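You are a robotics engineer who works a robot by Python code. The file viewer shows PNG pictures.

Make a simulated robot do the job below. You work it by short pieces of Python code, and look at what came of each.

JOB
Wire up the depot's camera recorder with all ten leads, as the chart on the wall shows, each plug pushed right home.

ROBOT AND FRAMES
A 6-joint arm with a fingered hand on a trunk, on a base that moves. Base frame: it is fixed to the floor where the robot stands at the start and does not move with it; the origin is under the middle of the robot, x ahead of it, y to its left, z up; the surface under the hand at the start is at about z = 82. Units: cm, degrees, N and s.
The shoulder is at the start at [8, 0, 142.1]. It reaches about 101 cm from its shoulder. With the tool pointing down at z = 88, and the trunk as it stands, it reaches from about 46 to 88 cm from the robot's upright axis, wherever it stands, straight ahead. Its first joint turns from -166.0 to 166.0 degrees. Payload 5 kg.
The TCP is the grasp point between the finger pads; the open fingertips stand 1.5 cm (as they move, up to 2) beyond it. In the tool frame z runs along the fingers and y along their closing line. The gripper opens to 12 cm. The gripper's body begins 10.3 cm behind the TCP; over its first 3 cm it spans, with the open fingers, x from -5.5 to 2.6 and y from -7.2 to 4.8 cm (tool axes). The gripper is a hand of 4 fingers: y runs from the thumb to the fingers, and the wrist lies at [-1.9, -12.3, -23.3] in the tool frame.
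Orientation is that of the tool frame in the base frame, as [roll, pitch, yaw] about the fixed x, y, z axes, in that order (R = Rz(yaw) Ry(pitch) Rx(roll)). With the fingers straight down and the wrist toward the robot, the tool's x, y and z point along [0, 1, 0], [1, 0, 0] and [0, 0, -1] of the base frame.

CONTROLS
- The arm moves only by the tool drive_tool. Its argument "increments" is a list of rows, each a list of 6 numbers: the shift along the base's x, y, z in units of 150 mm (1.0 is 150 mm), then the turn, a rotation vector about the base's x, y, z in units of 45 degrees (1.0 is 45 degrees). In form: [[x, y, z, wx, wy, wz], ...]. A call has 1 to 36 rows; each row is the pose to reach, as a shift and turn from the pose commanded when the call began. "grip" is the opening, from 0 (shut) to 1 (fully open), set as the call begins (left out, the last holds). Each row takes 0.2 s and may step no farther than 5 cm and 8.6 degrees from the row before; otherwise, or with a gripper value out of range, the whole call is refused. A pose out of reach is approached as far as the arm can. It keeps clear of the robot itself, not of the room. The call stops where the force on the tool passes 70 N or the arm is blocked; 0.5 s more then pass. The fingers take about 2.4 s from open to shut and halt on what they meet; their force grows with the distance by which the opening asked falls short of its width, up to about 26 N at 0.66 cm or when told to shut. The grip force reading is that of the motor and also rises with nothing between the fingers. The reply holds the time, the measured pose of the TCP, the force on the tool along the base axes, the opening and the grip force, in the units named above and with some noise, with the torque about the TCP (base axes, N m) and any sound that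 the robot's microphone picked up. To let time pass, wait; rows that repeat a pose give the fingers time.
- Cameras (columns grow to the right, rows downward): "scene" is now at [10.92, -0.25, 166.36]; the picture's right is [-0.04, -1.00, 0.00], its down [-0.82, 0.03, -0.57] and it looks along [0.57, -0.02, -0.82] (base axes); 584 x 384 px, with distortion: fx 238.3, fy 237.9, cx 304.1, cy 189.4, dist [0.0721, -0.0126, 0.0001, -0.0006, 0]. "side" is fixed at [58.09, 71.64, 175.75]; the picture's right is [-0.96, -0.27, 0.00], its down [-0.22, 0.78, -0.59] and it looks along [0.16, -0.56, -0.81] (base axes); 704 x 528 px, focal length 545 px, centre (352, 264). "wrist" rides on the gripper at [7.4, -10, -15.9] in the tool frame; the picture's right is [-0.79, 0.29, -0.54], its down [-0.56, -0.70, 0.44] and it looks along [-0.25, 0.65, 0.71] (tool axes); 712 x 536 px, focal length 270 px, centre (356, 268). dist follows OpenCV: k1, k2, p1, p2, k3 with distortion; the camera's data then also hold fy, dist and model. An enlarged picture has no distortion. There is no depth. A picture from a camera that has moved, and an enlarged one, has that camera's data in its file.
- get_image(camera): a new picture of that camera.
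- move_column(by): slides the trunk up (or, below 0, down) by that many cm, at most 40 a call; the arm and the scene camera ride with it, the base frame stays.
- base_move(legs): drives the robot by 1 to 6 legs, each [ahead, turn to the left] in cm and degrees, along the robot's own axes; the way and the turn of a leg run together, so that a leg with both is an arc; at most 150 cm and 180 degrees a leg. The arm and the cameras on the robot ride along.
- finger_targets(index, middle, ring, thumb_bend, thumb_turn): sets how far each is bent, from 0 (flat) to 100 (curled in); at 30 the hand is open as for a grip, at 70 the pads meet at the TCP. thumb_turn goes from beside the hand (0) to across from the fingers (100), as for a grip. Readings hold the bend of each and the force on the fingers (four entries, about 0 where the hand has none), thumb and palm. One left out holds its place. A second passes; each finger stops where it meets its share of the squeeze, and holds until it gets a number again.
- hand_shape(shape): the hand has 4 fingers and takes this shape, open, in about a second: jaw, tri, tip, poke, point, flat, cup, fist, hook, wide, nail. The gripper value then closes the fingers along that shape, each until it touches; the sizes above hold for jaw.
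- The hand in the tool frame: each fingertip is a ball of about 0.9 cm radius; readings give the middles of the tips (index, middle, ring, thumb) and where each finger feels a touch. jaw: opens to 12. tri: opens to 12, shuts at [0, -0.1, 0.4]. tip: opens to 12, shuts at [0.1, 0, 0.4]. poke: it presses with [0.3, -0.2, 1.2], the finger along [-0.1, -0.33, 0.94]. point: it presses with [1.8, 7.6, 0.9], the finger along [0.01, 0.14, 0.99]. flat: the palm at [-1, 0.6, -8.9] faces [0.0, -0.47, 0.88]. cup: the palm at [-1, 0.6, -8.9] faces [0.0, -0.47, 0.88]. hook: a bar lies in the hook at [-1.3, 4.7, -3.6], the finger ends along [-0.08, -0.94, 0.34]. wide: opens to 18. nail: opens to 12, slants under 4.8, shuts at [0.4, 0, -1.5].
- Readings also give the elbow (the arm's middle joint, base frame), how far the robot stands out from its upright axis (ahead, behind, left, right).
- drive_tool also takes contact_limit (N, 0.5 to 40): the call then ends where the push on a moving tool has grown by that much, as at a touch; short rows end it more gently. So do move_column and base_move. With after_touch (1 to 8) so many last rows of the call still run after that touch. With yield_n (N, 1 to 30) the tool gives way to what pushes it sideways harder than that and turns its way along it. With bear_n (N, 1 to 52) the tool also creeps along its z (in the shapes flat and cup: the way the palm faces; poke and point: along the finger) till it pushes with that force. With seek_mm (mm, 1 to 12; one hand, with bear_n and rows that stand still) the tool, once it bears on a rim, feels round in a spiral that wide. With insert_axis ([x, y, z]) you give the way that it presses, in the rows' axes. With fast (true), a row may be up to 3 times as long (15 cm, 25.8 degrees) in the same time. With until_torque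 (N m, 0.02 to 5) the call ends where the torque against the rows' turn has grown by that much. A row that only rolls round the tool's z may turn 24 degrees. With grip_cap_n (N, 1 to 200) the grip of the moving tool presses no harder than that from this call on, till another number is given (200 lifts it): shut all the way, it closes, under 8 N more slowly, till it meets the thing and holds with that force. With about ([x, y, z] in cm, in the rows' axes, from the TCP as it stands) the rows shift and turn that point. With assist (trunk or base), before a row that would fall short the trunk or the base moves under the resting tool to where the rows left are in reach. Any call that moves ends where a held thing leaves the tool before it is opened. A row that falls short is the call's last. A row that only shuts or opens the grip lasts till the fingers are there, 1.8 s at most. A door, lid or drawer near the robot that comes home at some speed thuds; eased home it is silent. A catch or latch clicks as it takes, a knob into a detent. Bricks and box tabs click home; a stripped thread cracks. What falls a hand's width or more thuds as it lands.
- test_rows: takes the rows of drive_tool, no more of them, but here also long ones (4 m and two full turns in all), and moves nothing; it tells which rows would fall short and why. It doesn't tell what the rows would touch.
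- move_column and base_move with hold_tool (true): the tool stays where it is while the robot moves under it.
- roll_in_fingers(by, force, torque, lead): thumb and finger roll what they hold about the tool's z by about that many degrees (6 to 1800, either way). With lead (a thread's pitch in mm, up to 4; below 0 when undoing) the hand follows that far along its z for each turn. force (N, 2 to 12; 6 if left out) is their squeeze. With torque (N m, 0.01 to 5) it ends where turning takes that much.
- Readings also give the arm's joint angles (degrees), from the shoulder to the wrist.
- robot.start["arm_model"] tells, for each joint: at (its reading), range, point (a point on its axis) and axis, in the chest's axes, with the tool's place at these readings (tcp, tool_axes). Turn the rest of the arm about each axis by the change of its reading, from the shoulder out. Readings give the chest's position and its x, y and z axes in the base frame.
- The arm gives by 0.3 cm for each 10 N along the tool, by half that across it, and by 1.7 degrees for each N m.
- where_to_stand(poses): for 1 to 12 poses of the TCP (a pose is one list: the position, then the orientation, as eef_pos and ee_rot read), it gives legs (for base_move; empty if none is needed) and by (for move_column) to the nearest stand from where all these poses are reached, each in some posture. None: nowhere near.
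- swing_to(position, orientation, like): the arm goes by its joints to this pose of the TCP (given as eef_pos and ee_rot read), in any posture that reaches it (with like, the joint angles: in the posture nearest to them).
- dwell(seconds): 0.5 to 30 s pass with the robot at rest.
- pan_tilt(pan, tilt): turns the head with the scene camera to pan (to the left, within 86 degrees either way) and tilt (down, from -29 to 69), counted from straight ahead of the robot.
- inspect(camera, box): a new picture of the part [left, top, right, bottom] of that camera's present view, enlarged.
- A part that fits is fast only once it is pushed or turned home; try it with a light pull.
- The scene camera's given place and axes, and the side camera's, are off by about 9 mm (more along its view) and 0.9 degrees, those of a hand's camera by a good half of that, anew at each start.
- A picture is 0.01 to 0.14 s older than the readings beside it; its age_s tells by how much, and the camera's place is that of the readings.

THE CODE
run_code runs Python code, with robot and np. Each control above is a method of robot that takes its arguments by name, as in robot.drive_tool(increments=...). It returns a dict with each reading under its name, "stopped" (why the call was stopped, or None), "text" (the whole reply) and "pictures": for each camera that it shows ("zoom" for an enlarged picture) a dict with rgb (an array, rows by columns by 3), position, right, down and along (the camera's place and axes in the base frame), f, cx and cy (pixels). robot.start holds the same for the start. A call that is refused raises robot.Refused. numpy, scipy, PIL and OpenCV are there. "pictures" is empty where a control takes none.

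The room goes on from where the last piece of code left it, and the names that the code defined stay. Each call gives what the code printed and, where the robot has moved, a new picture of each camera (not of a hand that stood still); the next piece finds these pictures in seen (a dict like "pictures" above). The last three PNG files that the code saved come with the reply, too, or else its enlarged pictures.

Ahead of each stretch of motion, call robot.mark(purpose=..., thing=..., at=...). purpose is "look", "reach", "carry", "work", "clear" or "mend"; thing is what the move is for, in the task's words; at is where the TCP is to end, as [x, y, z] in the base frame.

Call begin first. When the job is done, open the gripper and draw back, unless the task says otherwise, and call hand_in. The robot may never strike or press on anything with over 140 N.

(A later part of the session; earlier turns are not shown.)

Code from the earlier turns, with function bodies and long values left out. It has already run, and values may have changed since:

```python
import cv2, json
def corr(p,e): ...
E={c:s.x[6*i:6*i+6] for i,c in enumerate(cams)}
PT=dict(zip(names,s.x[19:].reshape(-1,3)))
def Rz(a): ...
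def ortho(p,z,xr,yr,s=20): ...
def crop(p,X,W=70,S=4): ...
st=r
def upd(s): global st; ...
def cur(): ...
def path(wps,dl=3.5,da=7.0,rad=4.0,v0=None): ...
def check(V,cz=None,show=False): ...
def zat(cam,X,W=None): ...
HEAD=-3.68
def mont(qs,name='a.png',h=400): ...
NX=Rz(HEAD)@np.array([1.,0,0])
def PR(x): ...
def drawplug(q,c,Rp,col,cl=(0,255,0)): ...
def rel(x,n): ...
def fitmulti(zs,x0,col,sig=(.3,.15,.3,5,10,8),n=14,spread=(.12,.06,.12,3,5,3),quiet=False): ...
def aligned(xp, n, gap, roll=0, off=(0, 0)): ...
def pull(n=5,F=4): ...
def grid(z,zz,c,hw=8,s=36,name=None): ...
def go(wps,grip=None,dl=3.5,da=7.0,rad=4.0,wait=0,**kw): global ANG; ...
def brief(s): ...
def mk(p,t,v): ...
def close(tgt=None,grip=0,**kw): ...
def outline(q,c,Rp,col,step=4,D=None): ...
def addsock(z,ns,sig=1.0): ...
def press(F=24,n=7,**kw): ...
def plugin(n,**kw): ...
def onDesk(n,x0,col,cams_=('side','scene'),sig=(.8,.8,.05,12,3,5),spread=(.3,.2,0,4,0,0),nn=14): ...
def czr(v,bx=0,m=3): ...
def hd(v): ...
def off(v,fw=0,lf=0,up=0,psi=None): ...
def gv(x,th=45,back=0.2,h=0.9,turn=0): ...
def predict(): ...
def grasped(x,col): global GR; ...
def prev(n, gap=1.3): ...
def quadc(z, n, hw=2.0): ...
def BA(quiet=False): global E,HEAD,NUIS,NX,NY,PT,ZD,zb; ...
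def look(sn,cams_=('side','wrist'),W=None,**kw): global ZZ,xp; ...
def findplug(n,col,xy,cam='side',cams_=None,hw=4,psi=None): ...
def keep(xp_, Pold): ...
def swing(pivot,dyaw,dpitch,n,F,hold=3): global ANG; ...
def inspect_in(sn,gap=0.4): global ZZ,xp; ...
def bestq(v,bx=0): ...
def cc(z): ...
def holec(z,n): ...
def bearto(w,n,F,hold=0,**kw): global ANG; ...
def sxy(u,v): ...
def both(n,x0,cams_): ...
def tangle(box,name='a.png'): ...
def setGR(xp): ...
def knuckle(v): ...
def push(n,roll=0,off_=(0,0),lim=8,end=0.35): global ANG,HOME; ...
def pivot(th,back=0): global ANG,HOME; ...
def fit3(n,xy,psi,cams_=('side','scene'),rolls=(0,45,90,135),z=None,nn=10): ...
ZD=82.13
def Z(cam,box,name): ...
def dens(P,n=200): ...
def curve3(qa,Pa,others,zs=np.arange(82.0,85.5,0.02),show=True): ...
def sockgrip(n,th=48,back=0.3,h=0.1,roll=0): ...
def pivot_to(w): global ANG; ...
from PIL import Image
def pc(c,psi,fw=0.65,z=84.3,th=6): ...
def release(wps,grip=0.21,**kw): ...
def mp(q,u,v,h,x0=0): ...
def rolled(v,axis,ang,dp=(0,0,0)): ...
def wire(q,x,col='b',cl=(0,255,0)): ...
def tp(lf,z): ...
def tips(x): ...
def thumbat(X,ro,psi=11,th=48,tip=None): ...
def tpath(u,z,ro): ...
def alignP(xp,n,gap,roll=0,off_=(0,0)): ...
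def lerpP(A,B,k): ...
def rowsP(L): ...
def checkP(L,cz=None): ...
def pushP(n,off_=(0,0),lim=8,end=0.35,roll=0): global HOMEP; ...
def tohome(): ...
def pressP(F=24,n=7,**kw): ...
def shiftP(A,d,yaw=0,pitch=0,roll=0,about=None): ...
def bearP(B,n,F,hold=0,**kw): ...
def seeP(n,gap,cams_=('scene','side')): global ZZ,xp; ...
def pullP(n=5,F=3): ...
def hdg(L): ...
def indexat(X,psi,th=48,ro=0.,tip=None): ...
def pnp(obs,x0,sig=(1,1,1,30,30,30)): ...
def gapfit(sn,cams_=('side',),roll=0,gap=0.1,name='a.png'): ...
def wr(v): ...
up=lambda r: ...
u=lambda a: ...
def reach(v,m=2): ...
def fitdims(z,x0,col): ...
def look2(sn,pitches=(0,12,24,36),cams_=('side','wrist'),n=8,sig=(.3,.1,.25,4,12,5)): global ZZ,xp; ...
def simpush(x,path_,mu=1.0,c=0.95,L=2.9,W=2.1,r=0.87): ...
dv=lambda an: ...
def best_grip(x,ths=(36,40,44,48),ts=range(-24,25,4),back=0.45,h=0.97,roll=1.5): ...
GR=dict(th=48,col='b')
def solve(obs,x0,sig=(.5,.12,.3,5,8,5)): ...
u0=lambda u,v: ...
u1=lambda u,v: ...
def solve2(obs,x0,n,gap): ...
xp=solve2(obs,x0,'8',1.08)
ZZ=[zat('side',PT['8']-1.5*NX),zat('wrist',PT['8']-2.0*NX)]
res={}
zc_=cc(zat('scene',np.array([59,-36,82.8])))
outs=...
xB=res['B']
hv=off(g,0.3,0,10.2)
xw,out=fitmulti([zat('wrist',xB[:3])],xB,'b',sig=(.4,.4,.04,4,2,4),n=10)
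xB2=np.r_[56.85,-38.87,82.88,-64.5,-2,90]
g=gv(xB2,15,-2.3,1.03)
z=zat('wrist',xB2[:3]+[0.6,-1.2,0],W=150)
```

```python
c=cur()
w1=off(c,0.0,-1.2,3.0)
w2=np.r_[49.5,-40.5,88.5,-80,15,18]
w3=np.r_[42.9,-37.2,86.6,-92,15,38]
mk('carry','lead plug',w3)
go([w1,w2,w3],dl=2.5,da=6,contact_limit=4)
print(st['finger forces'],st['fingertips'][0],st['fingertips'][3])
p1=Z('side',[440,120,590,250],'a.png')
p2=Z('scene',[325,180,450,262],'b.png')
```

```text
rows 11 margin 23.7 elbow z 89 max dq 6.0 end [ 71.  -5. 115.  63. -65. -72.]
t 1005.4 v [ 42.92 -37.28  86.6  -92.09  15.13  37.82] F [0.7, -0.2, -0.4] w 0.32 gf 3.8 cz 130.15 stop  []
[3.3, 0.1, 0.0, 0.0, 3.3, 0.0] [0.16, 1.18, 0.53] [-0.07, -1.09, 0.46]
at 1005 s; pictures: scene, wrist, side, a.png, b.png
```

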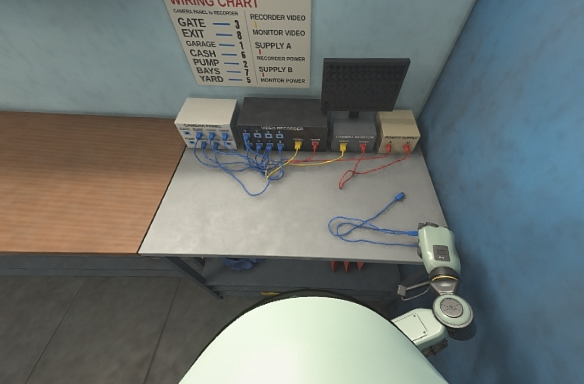

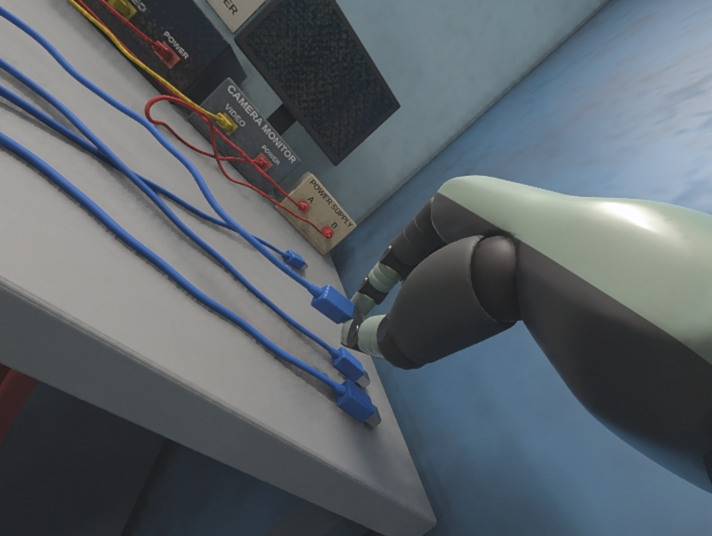

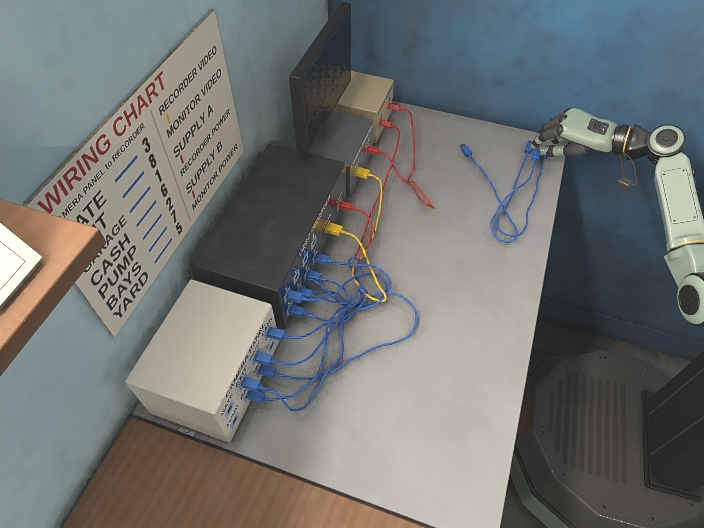

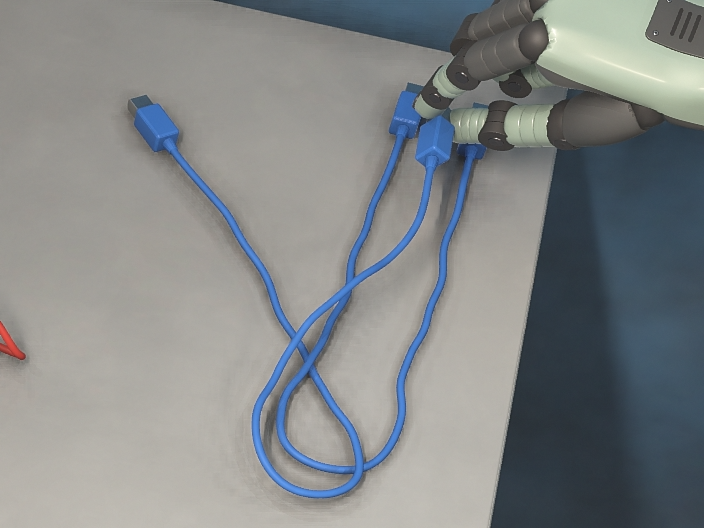

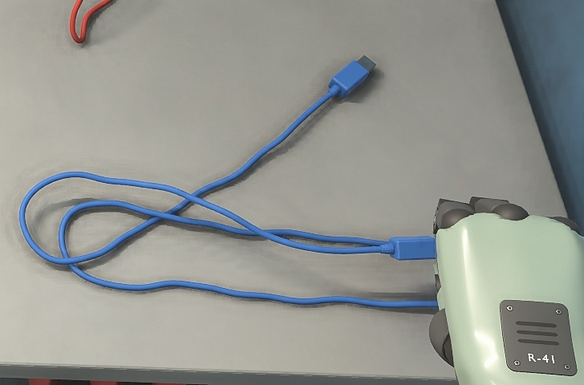

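```python
def deskmap(xr=(34,90),yr=(-48,52),s=9,z=82.4,cams=('side','scene'),name='a.png'):
    ims=[]
    for cam in cams:
        q=corr(robot.get_image(camera=cam)['pictures'][cam],E[cam]); q['rgb']=np.asarray(q['rgb']).astype(np.uint8)
        im=ortho(q,z,xr,yr,s)
        for X in range(int(np.ceil(xr[0]/5)*5),xr[1],5): cv2.line(im,(0,int((xr[1]-X)*s)),(10,int((xr[1]-X)*s)),(255,0,0),1); cv2.putText(im,str(X),(12,int((xr[1]-X)*s)+4),0,0.4,(255,0,0))
        for Y in range(int(np.ceil(yr[0]/5)*5),yr[1],5): cv2.line(im,(int((yr[1]-Y)*s),0),(int((yr[1]-Y)*s),10),(255,0,0),1); cv2.putText(im,str(Y),(int((yr[1]-Y)*s)-10,22),0,0.4,(255,0,0))
        ims.append(im)
    Image.fromarray(np.vstack(ims)).save('/tmp/'+name); return ims
_=deskmap(s=11,cams=('side',))
for ps in (0,20,40,60):
    for th,ro in ((15,-55),(30,-55),(48,2)):
        v=np.r_[50,12,84.8 if ro<0 else 83.1,ps,th,ro]; print(ps,th,ro,czr(v),wr(v))
```

```text
0 15 -55 (137, 156) (array([ 45.8,  24.2, 108.3]), array([ 38.7,  17.6, 101. ]), array([53.4, 14.6, 83.5]))
0 30 -55 (130, 156) (array([ 39.8,  22.6, 107.2]), array([35.5, 14.9, 99. ]), array([53. , 15.3, 84. ]))
0 48 2 (118, 156) (array([ 33.7,  -0.9, 100. ]), array([32.9,  1.8, 88.2]), array([52.1, 14.4, 86.2]))
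20 15 -55 (134, 156) (array([ 41.9,  22. , 108.3]), array([ 37.4,  13.4, 101. ]), array([52.3, 15.6, 83.5]))
20 30 -55 (127, 156) (array([ 36.8,  18.5, 107.2]), array([35.4,  9.7, 99. ]), array([51.7, 16.1, 84. ]))
20 48 2 (110, 156) (array([ 39.1,  -5.7, 100. ]), array([37.5, -3.4, 88.2]), array([51.2, 15. , 86.2]))
40 15 -55 (131, 156) (array([ 38.9,  18.6, 108.3]), array([ 37.7,   9.1, 101. ]), array([51. , 16.2, 83.5]))
40 30 -55 (125, 156) (array([ 35.4,  13.6, 107.2]), array([37. ,  4.9, 99. ]), array([50.2, 16.4, 84. ]))
40 48 2 (127, 153) (array([ 45.8,  -8.4, 100. ]), array([43.5, -6.8, 88.2]), array([50.1, 15.2, 86.2]))
60 15 -55 (130, 156) (array([ 37.4,  14.4, 108.3]), array([ 39.5,   5. , 101. ]), array([49.5, 16.3, 83.5]))
60 30 -55 (126, 156) (array([ 35.7,   8.5, 107.2]), array([40.3,  0.9, 99. ]), array([48.7, 16.2, 84. ]))
60 48 2 (144, 145) (array([ 53. ,  -8.6, 100. ]), array([50.3, -7.9, 88.2]), array([49. , 15. , 86.2]))
at 1005 s; pictures: a.png
```

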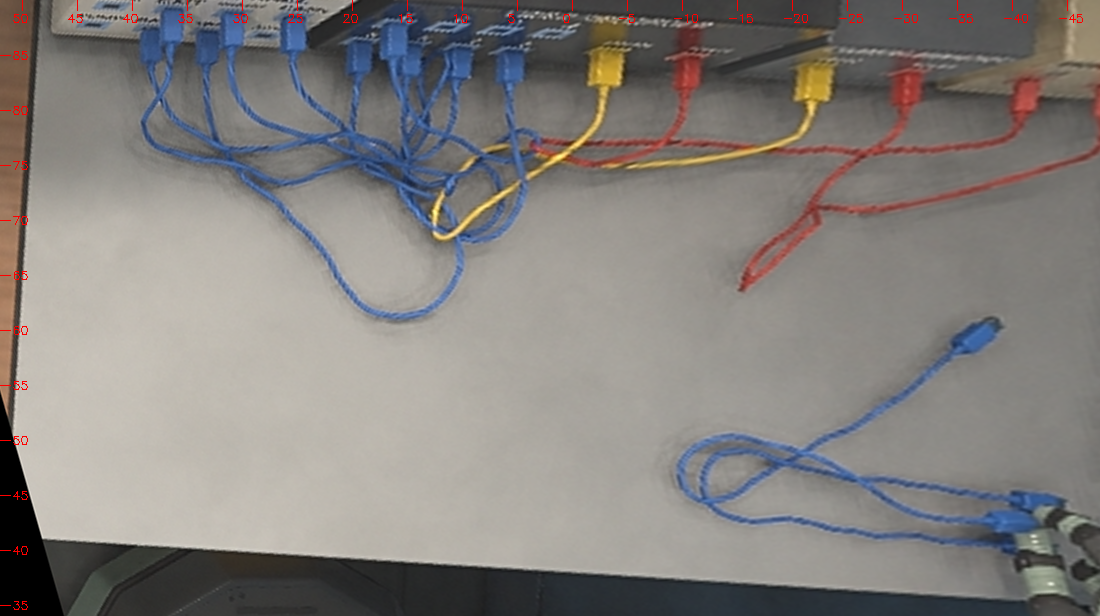

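```python
W=[np.r_[53,-35,91.5,-72,20,22],np.r_[65,-18,94,-28,28,-5],np.r_[65,3,93,10,30,-35],np.r_[53.5,15,86.3,28,30,-55]]
V=path(W,3,7,rad=10); print(check(V,show=False))
if check(V):
    mk('carry','lead plug',W[-1])
    go(W,dl=3,da=7,rad=10,grip=0,grip_cap_n=10,contact_limit=4)
    print(st['finger forces'],st['fingertips'][0],st['fingertips'][3])
    _=deskmap(s=11,cams=('side',))
```

```text
rows 26 margin 0.2 elbow z 89 max dq 5.0 end [ -32.    7.  123.  -15. -106. -115.]
False
rows 26 margin 0.2 elbow z 89 max dq 5.0 end [ -32.    7.  123.  -15. -106. -115.]
at 1005 s; pictures: none, as the robot has not moved
```

```python
W=[np.r_[53,-35,91.5,-72,22,22],np.r_[65,-18,94,-28,36,-3],np.r_[65,3,93,10,42,-32],np.r_[53.5,15,86.3,28,38,-55]]
V=path(W,3,7,rad=10); print(check(V,show=True)); print(wr(W[-1]))
```

```text
rows 26 margin 8.3 elbow z 89 max dq 5.0 end [ -30.    2.  127.  -11.  -99. -121.]
[[  69.   -3.  116.   61.  -67.  -70.]
 [  66.    0.  116.   56.  -70.  -67.]
 [  62.    4.  116.   52.  -74.  -65.]
 [  58.    8.  116.   49.  -78.  -65.]
 [  54.   11.  116.   46.  -82.  -65.]
 [  50.   13.  115.   44.  -85.  -67.]
 [  47.   15.  115.   42.  -88.  -69.]
 [  43.   17.  115.   41.  -91.  -72.]
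 [  39.   18.  114.   39.  -93.  -75.]
 [  36.   19.  114.   38.  -95.  -78.]
 [  32.   20.  114.   36.  -97.  -81.]
 [  29.   21.  114.   35.  -99.  -85.]
 [  25.   22.  114.   33. -101.  -89.]
 [  21.   22.  115.   31. -102.  -93.]
 [  17.   22.  115.   28. -104.  -97.]
 [  13.   21.  116.   26. -105. -101.]
 [   9.   20.  117.   23. -106. -105.]
 [   5.   19.  119.   20. -107. -109.]
 [   0.   18.  120.   16. -107. -113.]
 [  -4.   16.  122.   12. -106. -116.]
 [  -9.   13.  123.    8. -106. -118.]
 [ -14.   10.  125.    4. -104. -120.]
 [ -19.    7.  126.   -1. -103. -121.]
 [ -24.    5.  127.   -6. -101. -121.]
 [ -28.    3.  127.  -10. -100. -121.]
 [ -30.    2.  127.  -11.  -99. -121.]]
True
(array([ 37.6,  17. , 107.8]), array([39. ,  8.6, 99.3]), array([54.1, 19.4, 85.8]))
at 1005 s; pictures: none, as the robot has not moved
```

```python
mk('carry','lead plug',W[-1])
go(W,dl=3,da=7,rad=10,grip=0,grip_cap_n=10,contact_limit=4)
print(st['finger forces'],st['fingertips'][0],st['fingertips'][3])
_=deskmap(s=11,cams=('side',))
z=zat('wrist',cur()[:3]-2*Rz(28)[:,0],W=170); Image.fromarray(np.asarray(z['rgb']).astype(np.uint8)).save('/tmp/b.png')
```

```text
rows 26 margin 8.3 elbow z 89 max dq 5.0 end [ -30.    2.  127.  -11.  -99. -121.]
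t 1033.5 v [ 53.4   14.76  86.18  27.87  37.93 -54.9 ] F [-0.4, 0.7, 0.6] w 0.52 gf 4.1 cz 130.15 stop  []
[4.7, 0.0, 0.0, 0.0, 4.6, 0.0] [0.16, 1.18, 0.53] [-0.05, -1.07, 0.33]
at 1033 s; pictures: scene, wrist, side, a.png, b.png
```

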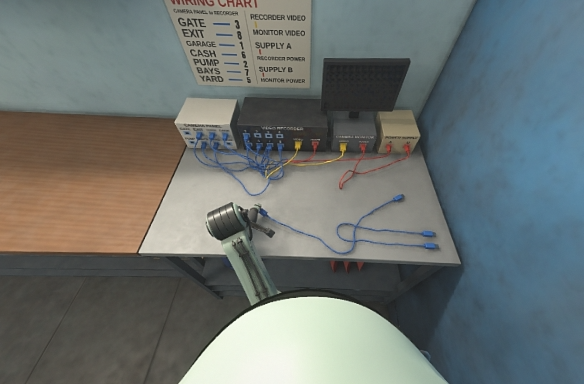

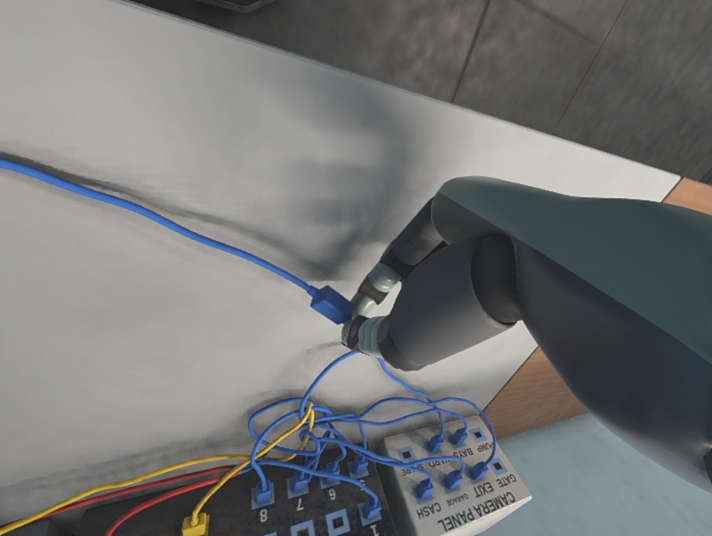

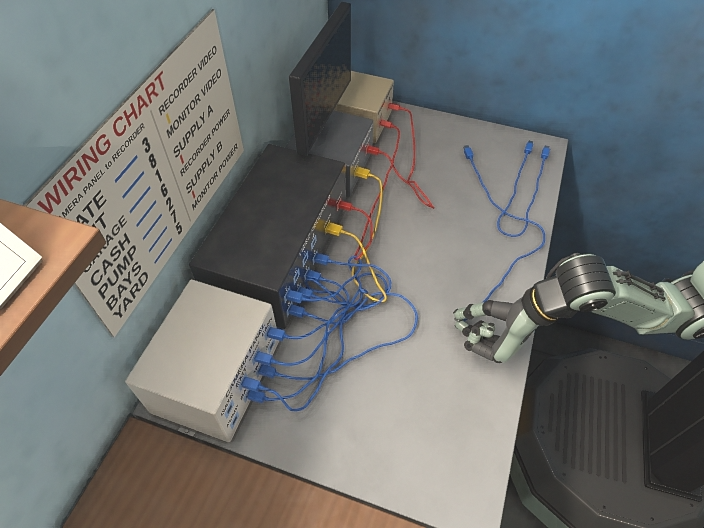

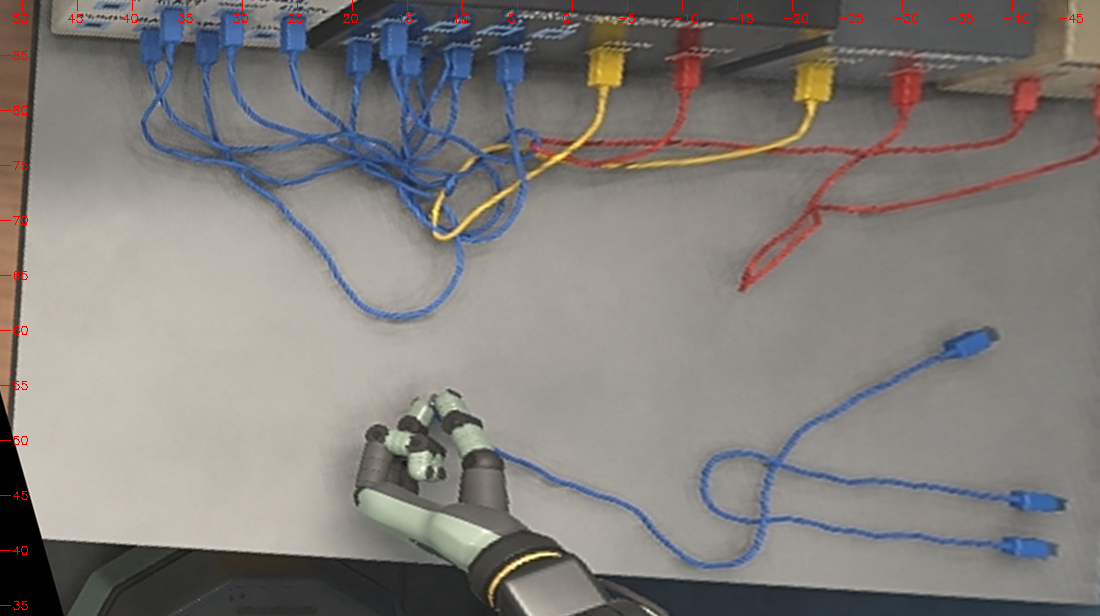

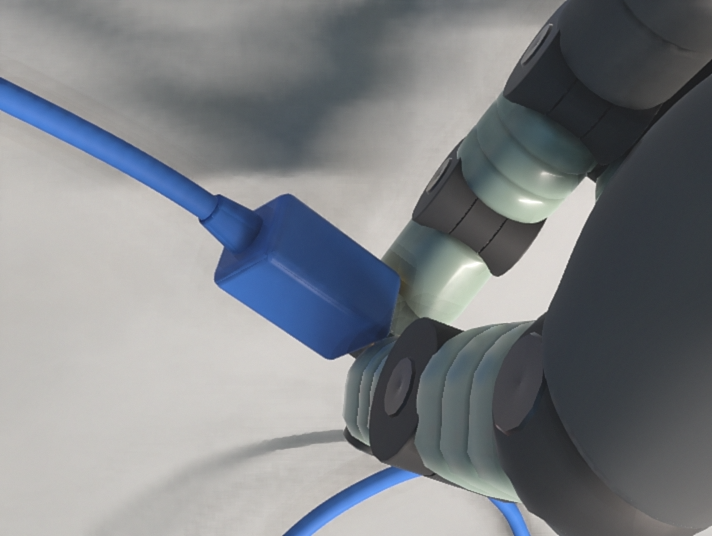

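```python
c=cur(); w=np.r_[53.8,17.5,85.3,26,34,-56]
mk('carry','lead plug',w)
go([w],dl=1.5,contact_limit=2.5)
print(st['finger forces'])
c=cur()
mk('clear','lead plug',c+[1,2,4,0,0,0])
w1=c+[1.3,1.6,0.7,0,0,0]
g=gv(res['P1'],48,0.45,0.95); g[5]=2; hv=off(g,0.2,0,3.2)
V=path([w1,np.r_[55,17,92,10,40,-35],np.r_[52,-20,94,-60,48,-5],hv]); print(check(V))
go([w1,np.r_[55,17,92,10,40,-35],np.r_[52,-20,94,-60,48,-5],hv],grip=0.18,wait=3,rad=3)
_=deskmap(s=11,cams=('side',))
xw,out=fitmulti([zat('wrist',res['P1'][:3])],res['P1'],'b',sig=(.4,.4,.03,4,2,4),n=10); tips(xw); mont(out,'b.png',h=450)
```

```text
rows 4 margin 14.1 elbow z 90 max dq 3.0 end [ -35.    6.  120.  -17. -101. -113.]
t 1035.2 v [ 53.78  17.78  85.24  26.43  33.57 -55.82] F [-0.1, 0.8, -0.4] w 0.52 gf 4.6 cz 130.08 stop  []
[4.6, 0.0, 0.0, 0.1, 4.5, 0.0]
rows 24 margin 5.9 elbow z 89 max dq 5.0 end [ 43.  -1. 121.  -6. -62. -54.]
True
rows 27 margin 5.9 elbow z 89 max dq 5.0 end [ 43.  -1. 121.  -6. -62. -54.]
t 1042.1 v [ 44.35 -41.22  86.49 -95.64  48.14   1.94] F [0.2, -0.2, 0.1] w 2.17 gf 0.0 cz 130.08 stop  []
plug [ 44.27 -40.77  83.09 -94.5   -1.52  -0.28] sd [0.06 0.11 0.05 0.61 0.45 1.13] [110] scores [51, 51, 50, 50, 50]
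index [0.47 2.08 3.37] thumb [ 0.3  -1.98  3.43] [0.0, 0.0, 0.1, 0.0, 0.0, 0.0]
at 1042 s; pictures: scene, wrist, side, a.png, b.png
```

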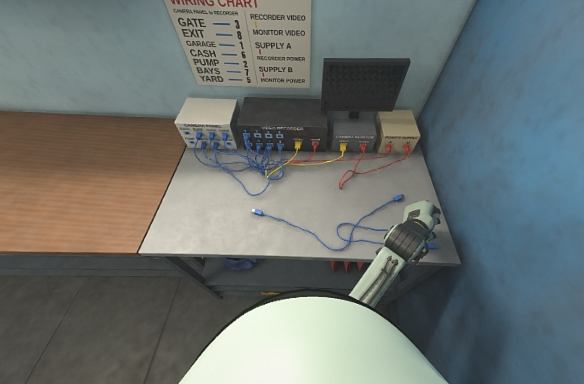

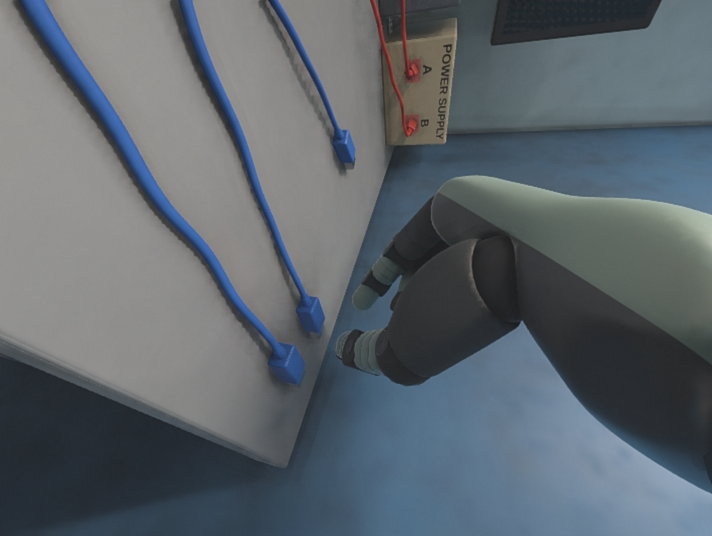

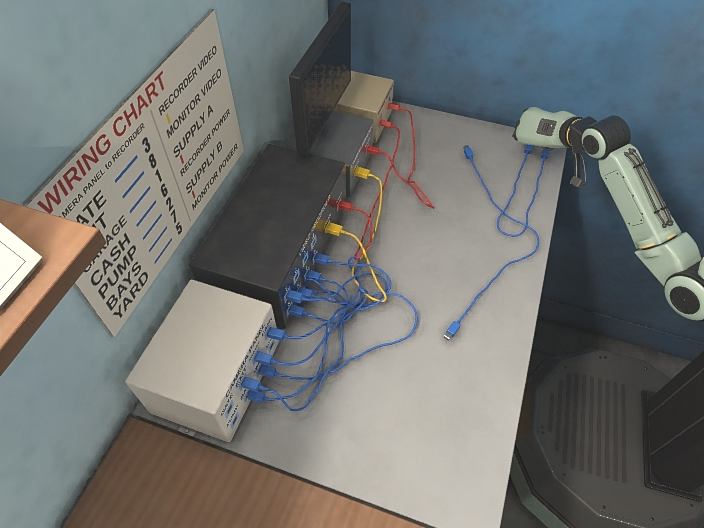

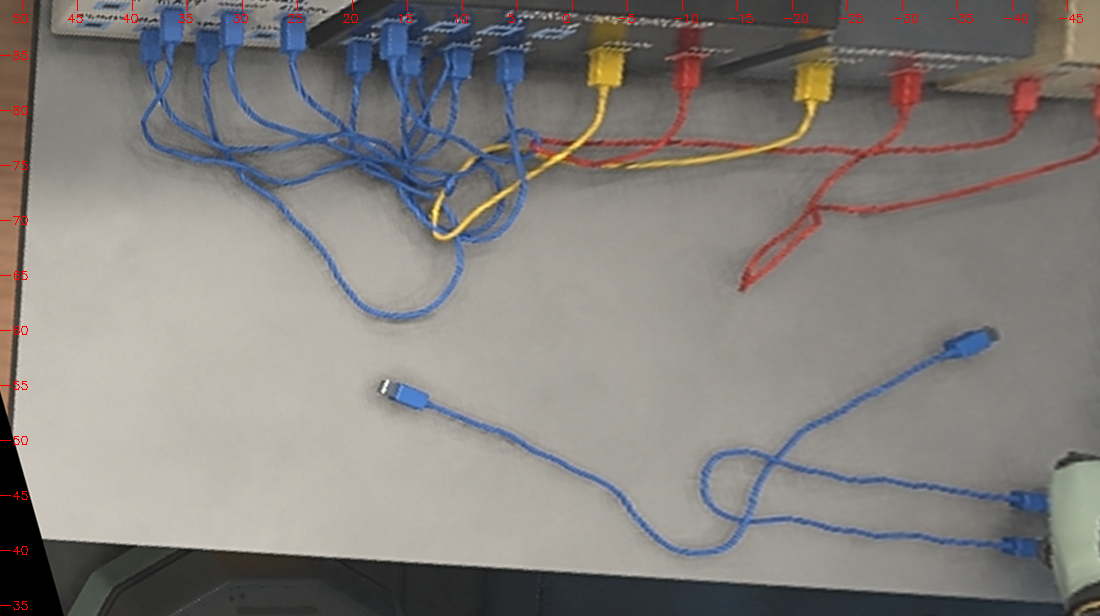

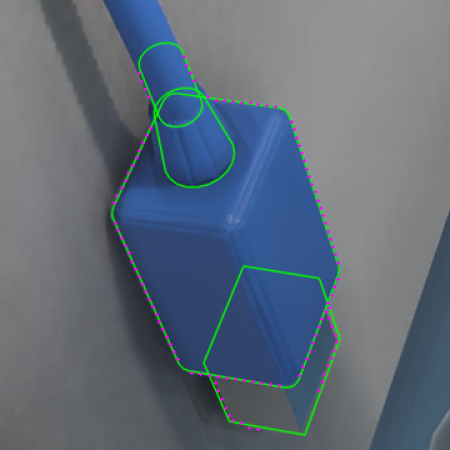

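```python
xg=np.r_[44.42,-41.2,82.79,-95,-2,0]
g=gv(xg,48,0.45,0.95); g[5]=2
mk('reach','GATE lead plug',g)
go([g],contact_limit=2.8,dl=2); tips(xg)
if cur()[2]<ZD+1.15:
    close(grip_cap_n=16); tips(xg)
    xx,out=fitmulti([zat('wrist',xg[:3]),zat('side',xg[:3])],xg,'b',sig=(.3,.2,.1,5,6,6),n=10); tips(xx); mont(out,h=450)
```

```text
rows 4 margin 26.3 elbow z 89 max dq 2.0 end [ 43.  -3. 118.  -6. -56. -54.]
t 1044.4 v [ 44.64 -40.68  82.84 -95.2   47.83   1.81] F [0.0, 1.2, 1.8] w 1.98 gf 0.2 cz 130.08 stop stopped in row 4: the force on the tool changed by as much as was asked; the commanded pose now lies on the ro []
index [-0.54  2.13  0.02] thumb [-0.5  -1.9   0.12] [0.0, 0.0, 0.1, 0.0, 1.5, 0.1]
t 1045.7 v [ 44.65 -40.69  82.84 -95.15  47.84   1.95] F [-0.2, -0.3, 1.7] w 1.1 gf 8.6 cz 130.08 stop  ['mean force: [0.22, -0.02, 2.06]']
[10.9, 0.0, 0.0, 0.0, 8.9, 0.0] [0.16, 1.48, 0.45] [-0.11, -1.43, 0.29]
index [-0.59  1.66  0.03] thumb [-0.53 -1.26  0.24] [10.9, 0.0, 0.0, 0.0, 8.9, 0.0]
plug [ 44.52 -40.92  82.94 -92.43  -0.62  -2.58] sd [0.17 0.24 0.09 4.59 2.31 1.91] [41, 0] scores [36, 36, 35, 35, 35]
index [-0.22  1.6  -0.12] thumb [-0.3  -1.32  0.08] [10.9, 0.0, 0.0, 0.0, 8.9, 0.0]
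at 1046 s; pictures: scene, wrist, side, a.png
```

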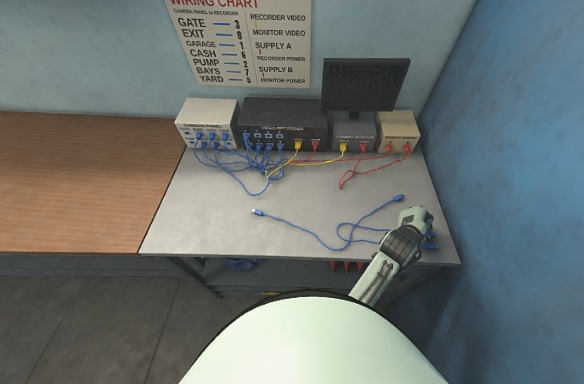

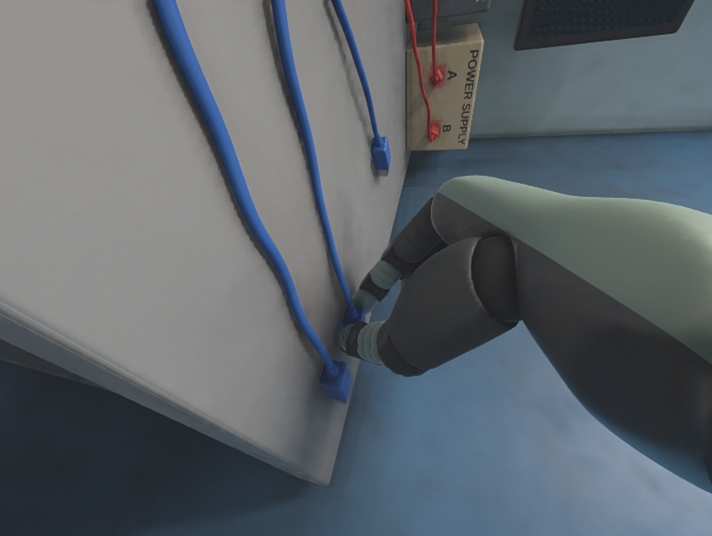

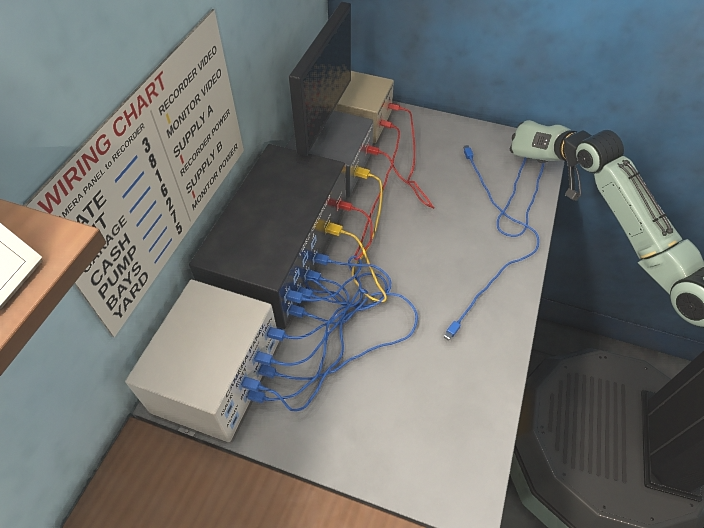

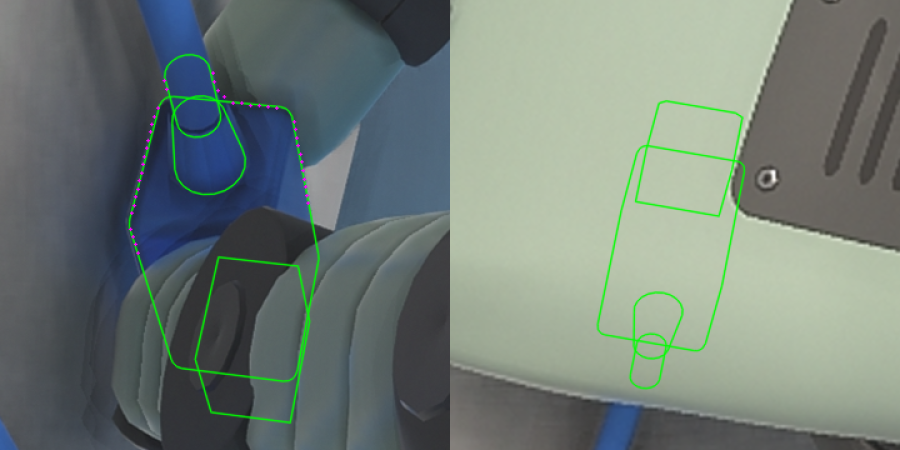

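```python
xg2=np.r_[44.6,-41.15,82.8,-94,-1.5,0]; GR['th']=48; setGR(xg2)
tg=prev('3',1.0); tg[5]=np.clip(tg[5],-3,4); print(tg,czr(tg))
c=cur()
W=[c+[1,0.5,4,2,0,0],np.r_[58,-32,96,-68,48,2],np.r_[68,-10,99,-25,48,2],np.r_[75,8,96.5,-5,48,2]]
mk('carry','GATE lead plug',tg)
go(W,rad=8,grip=0,grip_cap_n=16,contact_limit=4)
print(st['finger forces'],st['fingertips'][0],st['fingertips'][3])
_=deskmap(s=11,cams=('side',))
```

```text
in hand [ 0.5  -0.04 -0.11] theta_eff 49.4
[80.408 12.619 90.596 -4.731 49.258  4.   ] (127, 156)
rows 21 margin 22.0 elbow z 89 max dq 4.0 end [  4.  26. 104.  38. -82. -94.]
t 1071.7 v [74.84  8.23 96.81 -5.01 48.33  1.86] F [-0.6, 0.1, -0.9] w 0.94 gf 7.8 cz 130.08 stop  []
[6.7, 0.0, 0.0, 0.1, 6.9, 0.0] [0.16, 1.48, 0.45] [-0.02, -1.54, 0.37]
at 1072 s; pictures: scene, wrist, side, a.png
```

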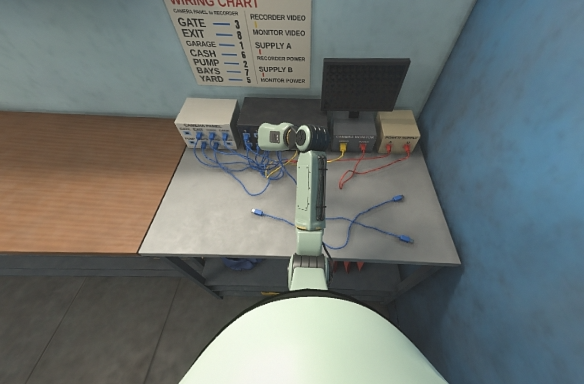

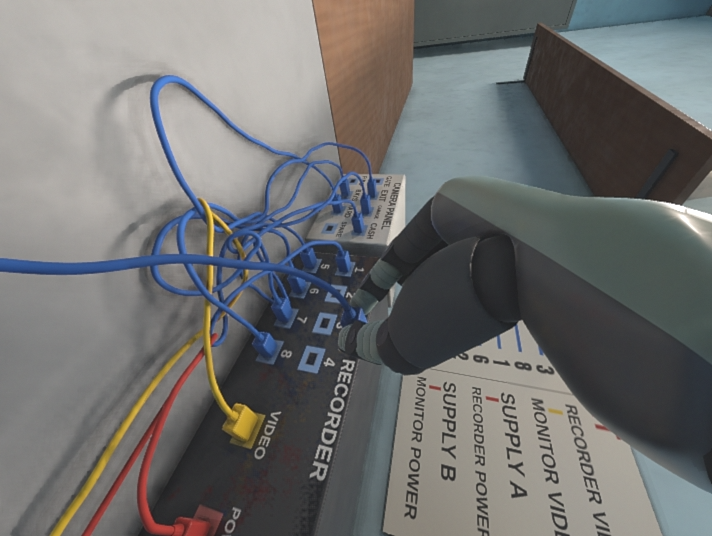

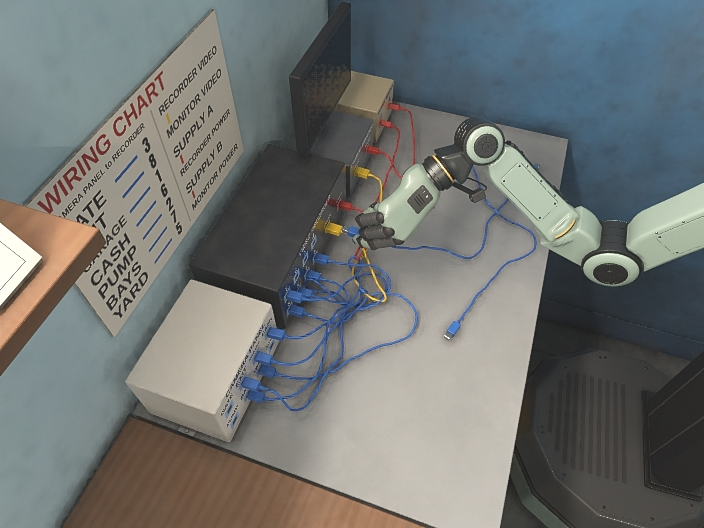

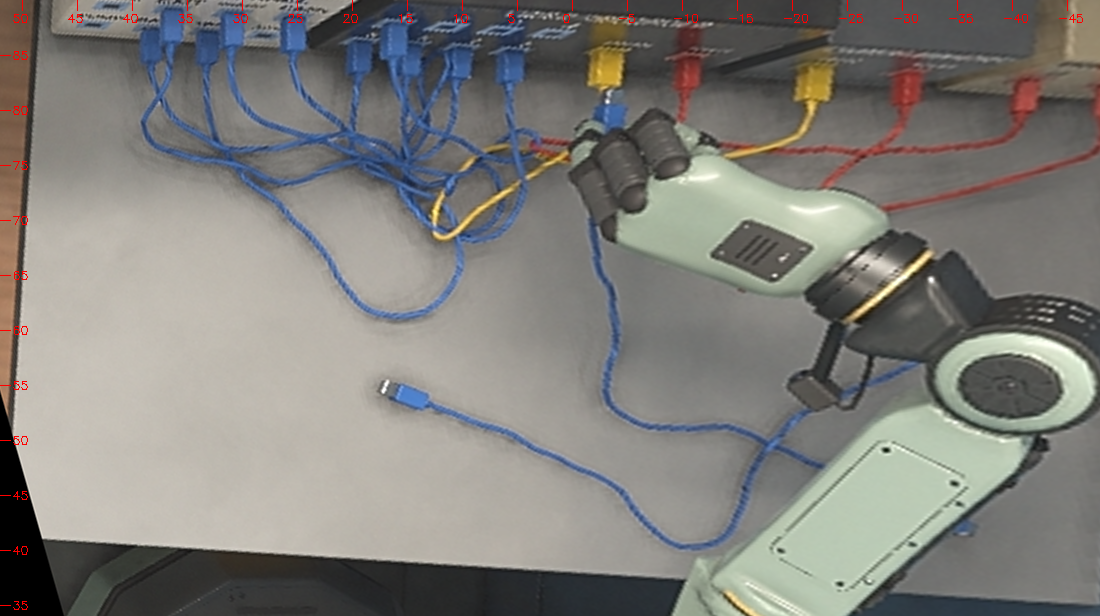

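```python
look2('3',pitches=(0,12,24))
```

```text
0 [75.54  8.18 96.5  -4.03  8.88 -4.32] 135.0
12 [75.54  8.18 96.5  -4.01  8.9  -4.37] 134.0
24 [ 75.57   8.15  96.54 -10.63  13.7    0.06] 80.0
3 tip rel [-6.08 -4.77  6.36] body front rel [-7.44 -4.76  6.14] ang [-0.4  8.9 -4.3]
index [-0.73  1.48  0.29] thumb [-0.72 -1.55  0.38] [6.7, 0.0, 0.0, 0.1, 6.9, 0.0]
at 1072 s; pictures: a.png
```

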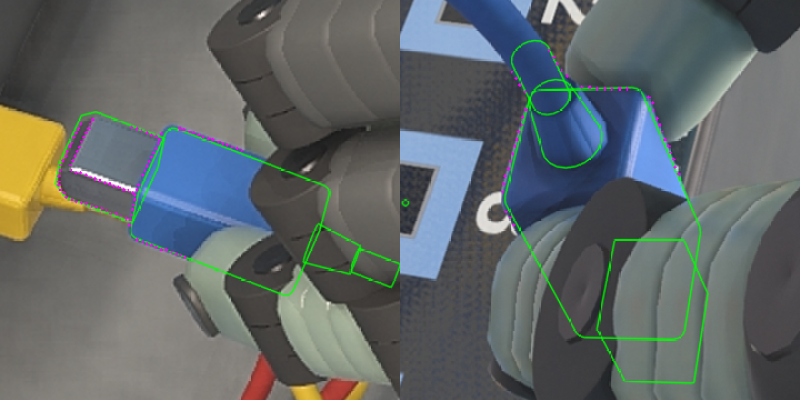

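```python
setGR(xp)
tg=aligned(xp,'3',1.38+1.0); print(tg,czr(tg),'knuckle',knuckle(aligned(xp,'3',0)))
mk('carry','GATE lead plug',tg)
go([off(tg,-1.5,-0.5,1.2,psi=HEAD),tg],contact_limit=4,dl=2.5)
upd(robot.dwell(seconds=0.5)); look2('3',pitches=(0,12)); print('knuckle',knuckle(aligned(xp,'3',0)))
```

```text
in hand [ 0.67  0.07 -0.44] theta_eff 39.5
[80.232 12.61  90.982 -4.92  39.361  6.007] (124, 156) knuckle 0.5766898279153359
rows 6 margin 33.7 elbow z 95 max dq 5.0 end [  1.  33.  83.  40. -75. -93.]
t 1076.1 v [80.45 12.66 90.82 -4.61 38.98  6.31] F [-1.9, -0.2, -0.6] w 1.0 gf 7.4 cz 130.08 stop  []
0 [81.05 12.53 90.71  3.9   1.5   0.22] 99.0
12 [81.05 12.53 90.71  3.93  1.75 -0.08] 99.0
3 tip rel [-0.85  0.3   0.21] body front rel [-2.22  0.12  0.17] ang [7.6 1.5 0.2]
index [-0.49  1.55  0.09] thumb [-0.71 -1.46  0.09] [6.4, 0.1, 0.1, 0.0, 6.3, 0.0]
knuckle 0.22486077892282363
at 1077 s; pictures: scene, wrist, side, a.png
```

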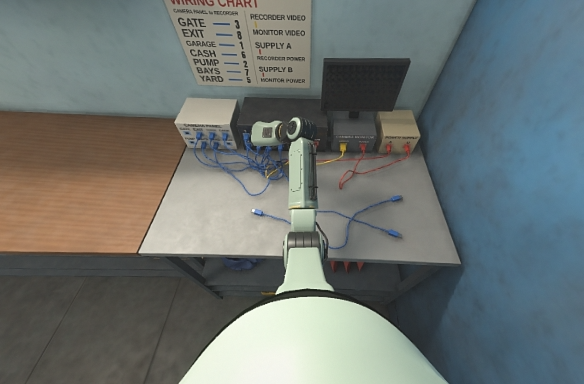

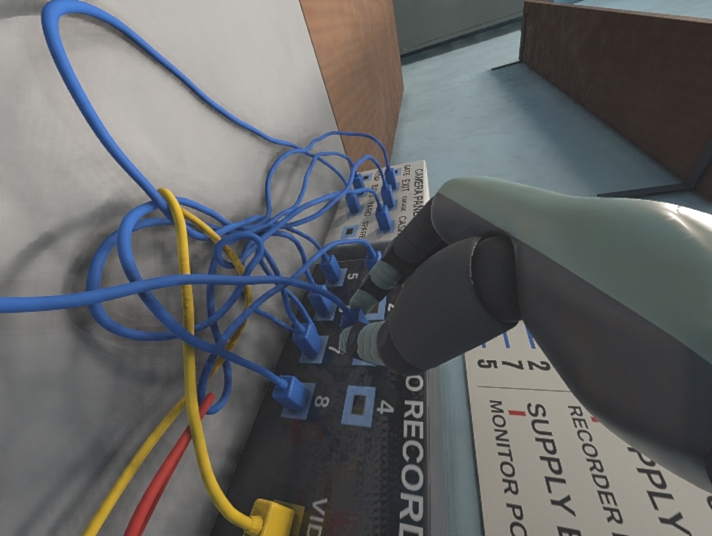

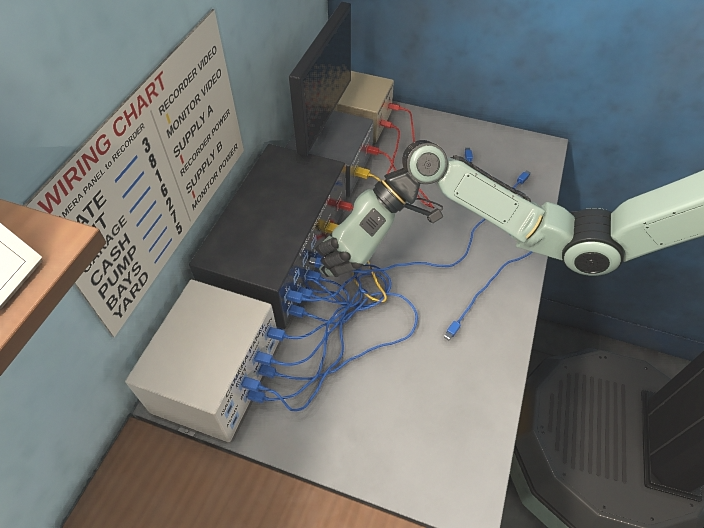

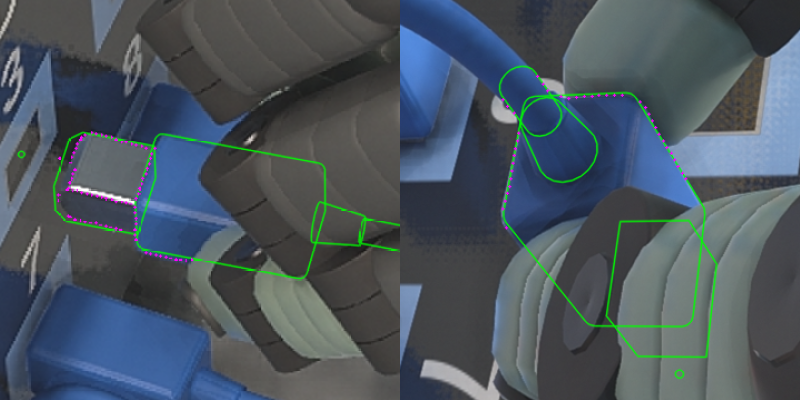

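```python
xpr=predict(); print(xpr.round(2),xp.round(2))
qs=[cc(z) for z in ZZ]; ims=[]
for xx in (None,xpr,xp):
    row=[]
    for q,W_,sh in zip(qs,(75,150),(1.2,-0.4)):
        k=crop(q,xp[:3]+sh*NX,W_,200/W_)
        if xx is not None: drawplug(k,*PR(xx),'b')
        row.append(k['rgb'][:400,:400])
    ims.append(np.vstack(row))
Image.fromarray(np.hstack(ims)).save('/tmp/a.png')
```

```text
[81.11 12.53 90.36 -0.13 -0.29 -0.09] [81.05 12.53 90.71  3.9   1.5   0.22]
at 1077 s; pictures: a.png
```

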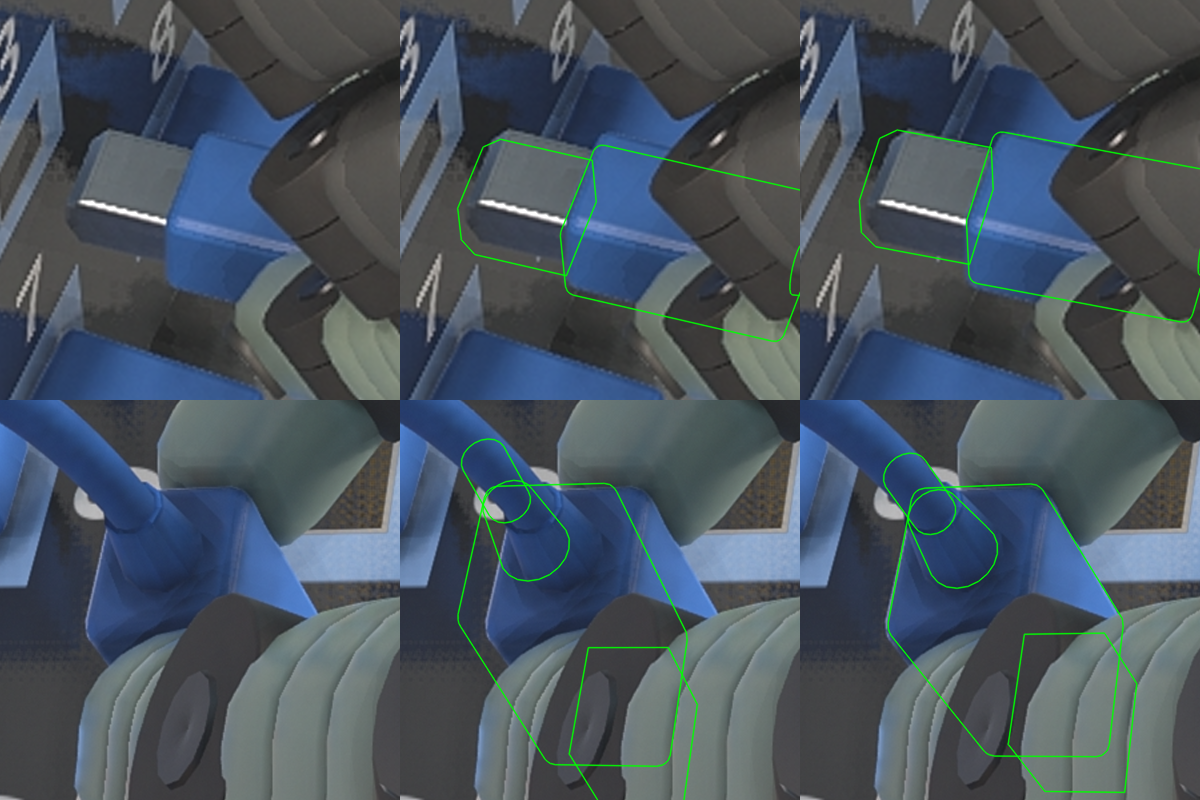

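```python
x1=np.r_[81.05,12.5,90.7,0.5,3,0]
xp,out=fitmulti(ZZ,x1,'b',sig=(.2,.1,.2,0.5,5,4),n=10,spread=(.08,.05,.08,0.3,3,3)); rel(xp,'3'); tips(xp); mont(out,h=450); print(knuckle(aligned(xp,'3',0)))
```

```text
plug [81.04 12.51 90.71  3.79  1.31 -0.74] sd [0.01 0.01 0.01 0.55 0.64 1.32] [81, 41] scores [78, 78, 78, 78, 77]
3 tip rel [-0.86  0.28  0.2 ] body front rel [-2.23  0.1   0.17] ang [ 7.4  1.3 -0.7]
index [-0.48  1.56  0.08] thumb [-0.69 -1.45  0.08] [6.4, 0.1, 0.1, 0.0, 6.3, 0.0]
0.23370260180629493
at 1077 s; pictures: a.png
```

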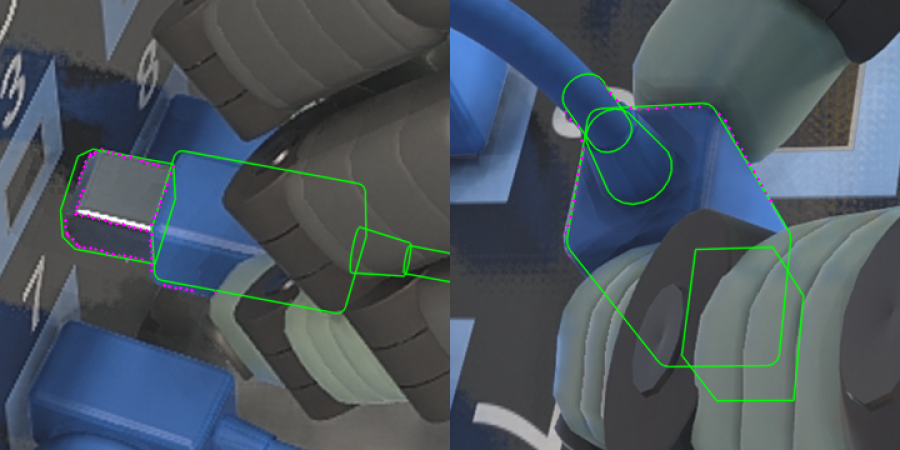

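```python
xp=np.r_[PT['3']+Rz(HEAD)@[-3.63,-0.03,0.11],0.8,2.5,-1]; rel(xp,'3')
ok=push('3',lim=5,end=0.4); print(ok, st['finger forces'],st['fingertips'][0],st['fingertips'][3])
z=zat('side',PT['3']-1.5*NX,W=60); Image.fromarray(np.asarray(z['rgb']).astype(np.uint8)).save('/tmp/a.png')
```

```text
3 tip rel [-0.86  0.19  0.23] body front rel [-2.24  0.08  0.17] ang [ 4.5  2.5 -1. ]
rows 7 margin 40.8 elbow z 98 max dq 3.0 end [ -0.  36.  78.  38. -72. -89.]
t 1079.1 v [81.96 12.38 90.84 -9.28 36.61  6.92] F [-0.8, -0.2, -0.8] w 1.11 gf 14.6 cz 130.08 stop stopped in row 7: the force on the tool changed by as much as was asked; the commanded pose now lies on the ro []
to home [-0.71 -0.25  0.1 ] knuckle room 0.17
True [13.1, 0.0, 0.1, 0.0, 13.0, 0.1] [0.33, 1.41, 0.52] [-0.01, -1.54, 0.37]
at 1079 s; pictures: scene, wrist, side, a.png
```

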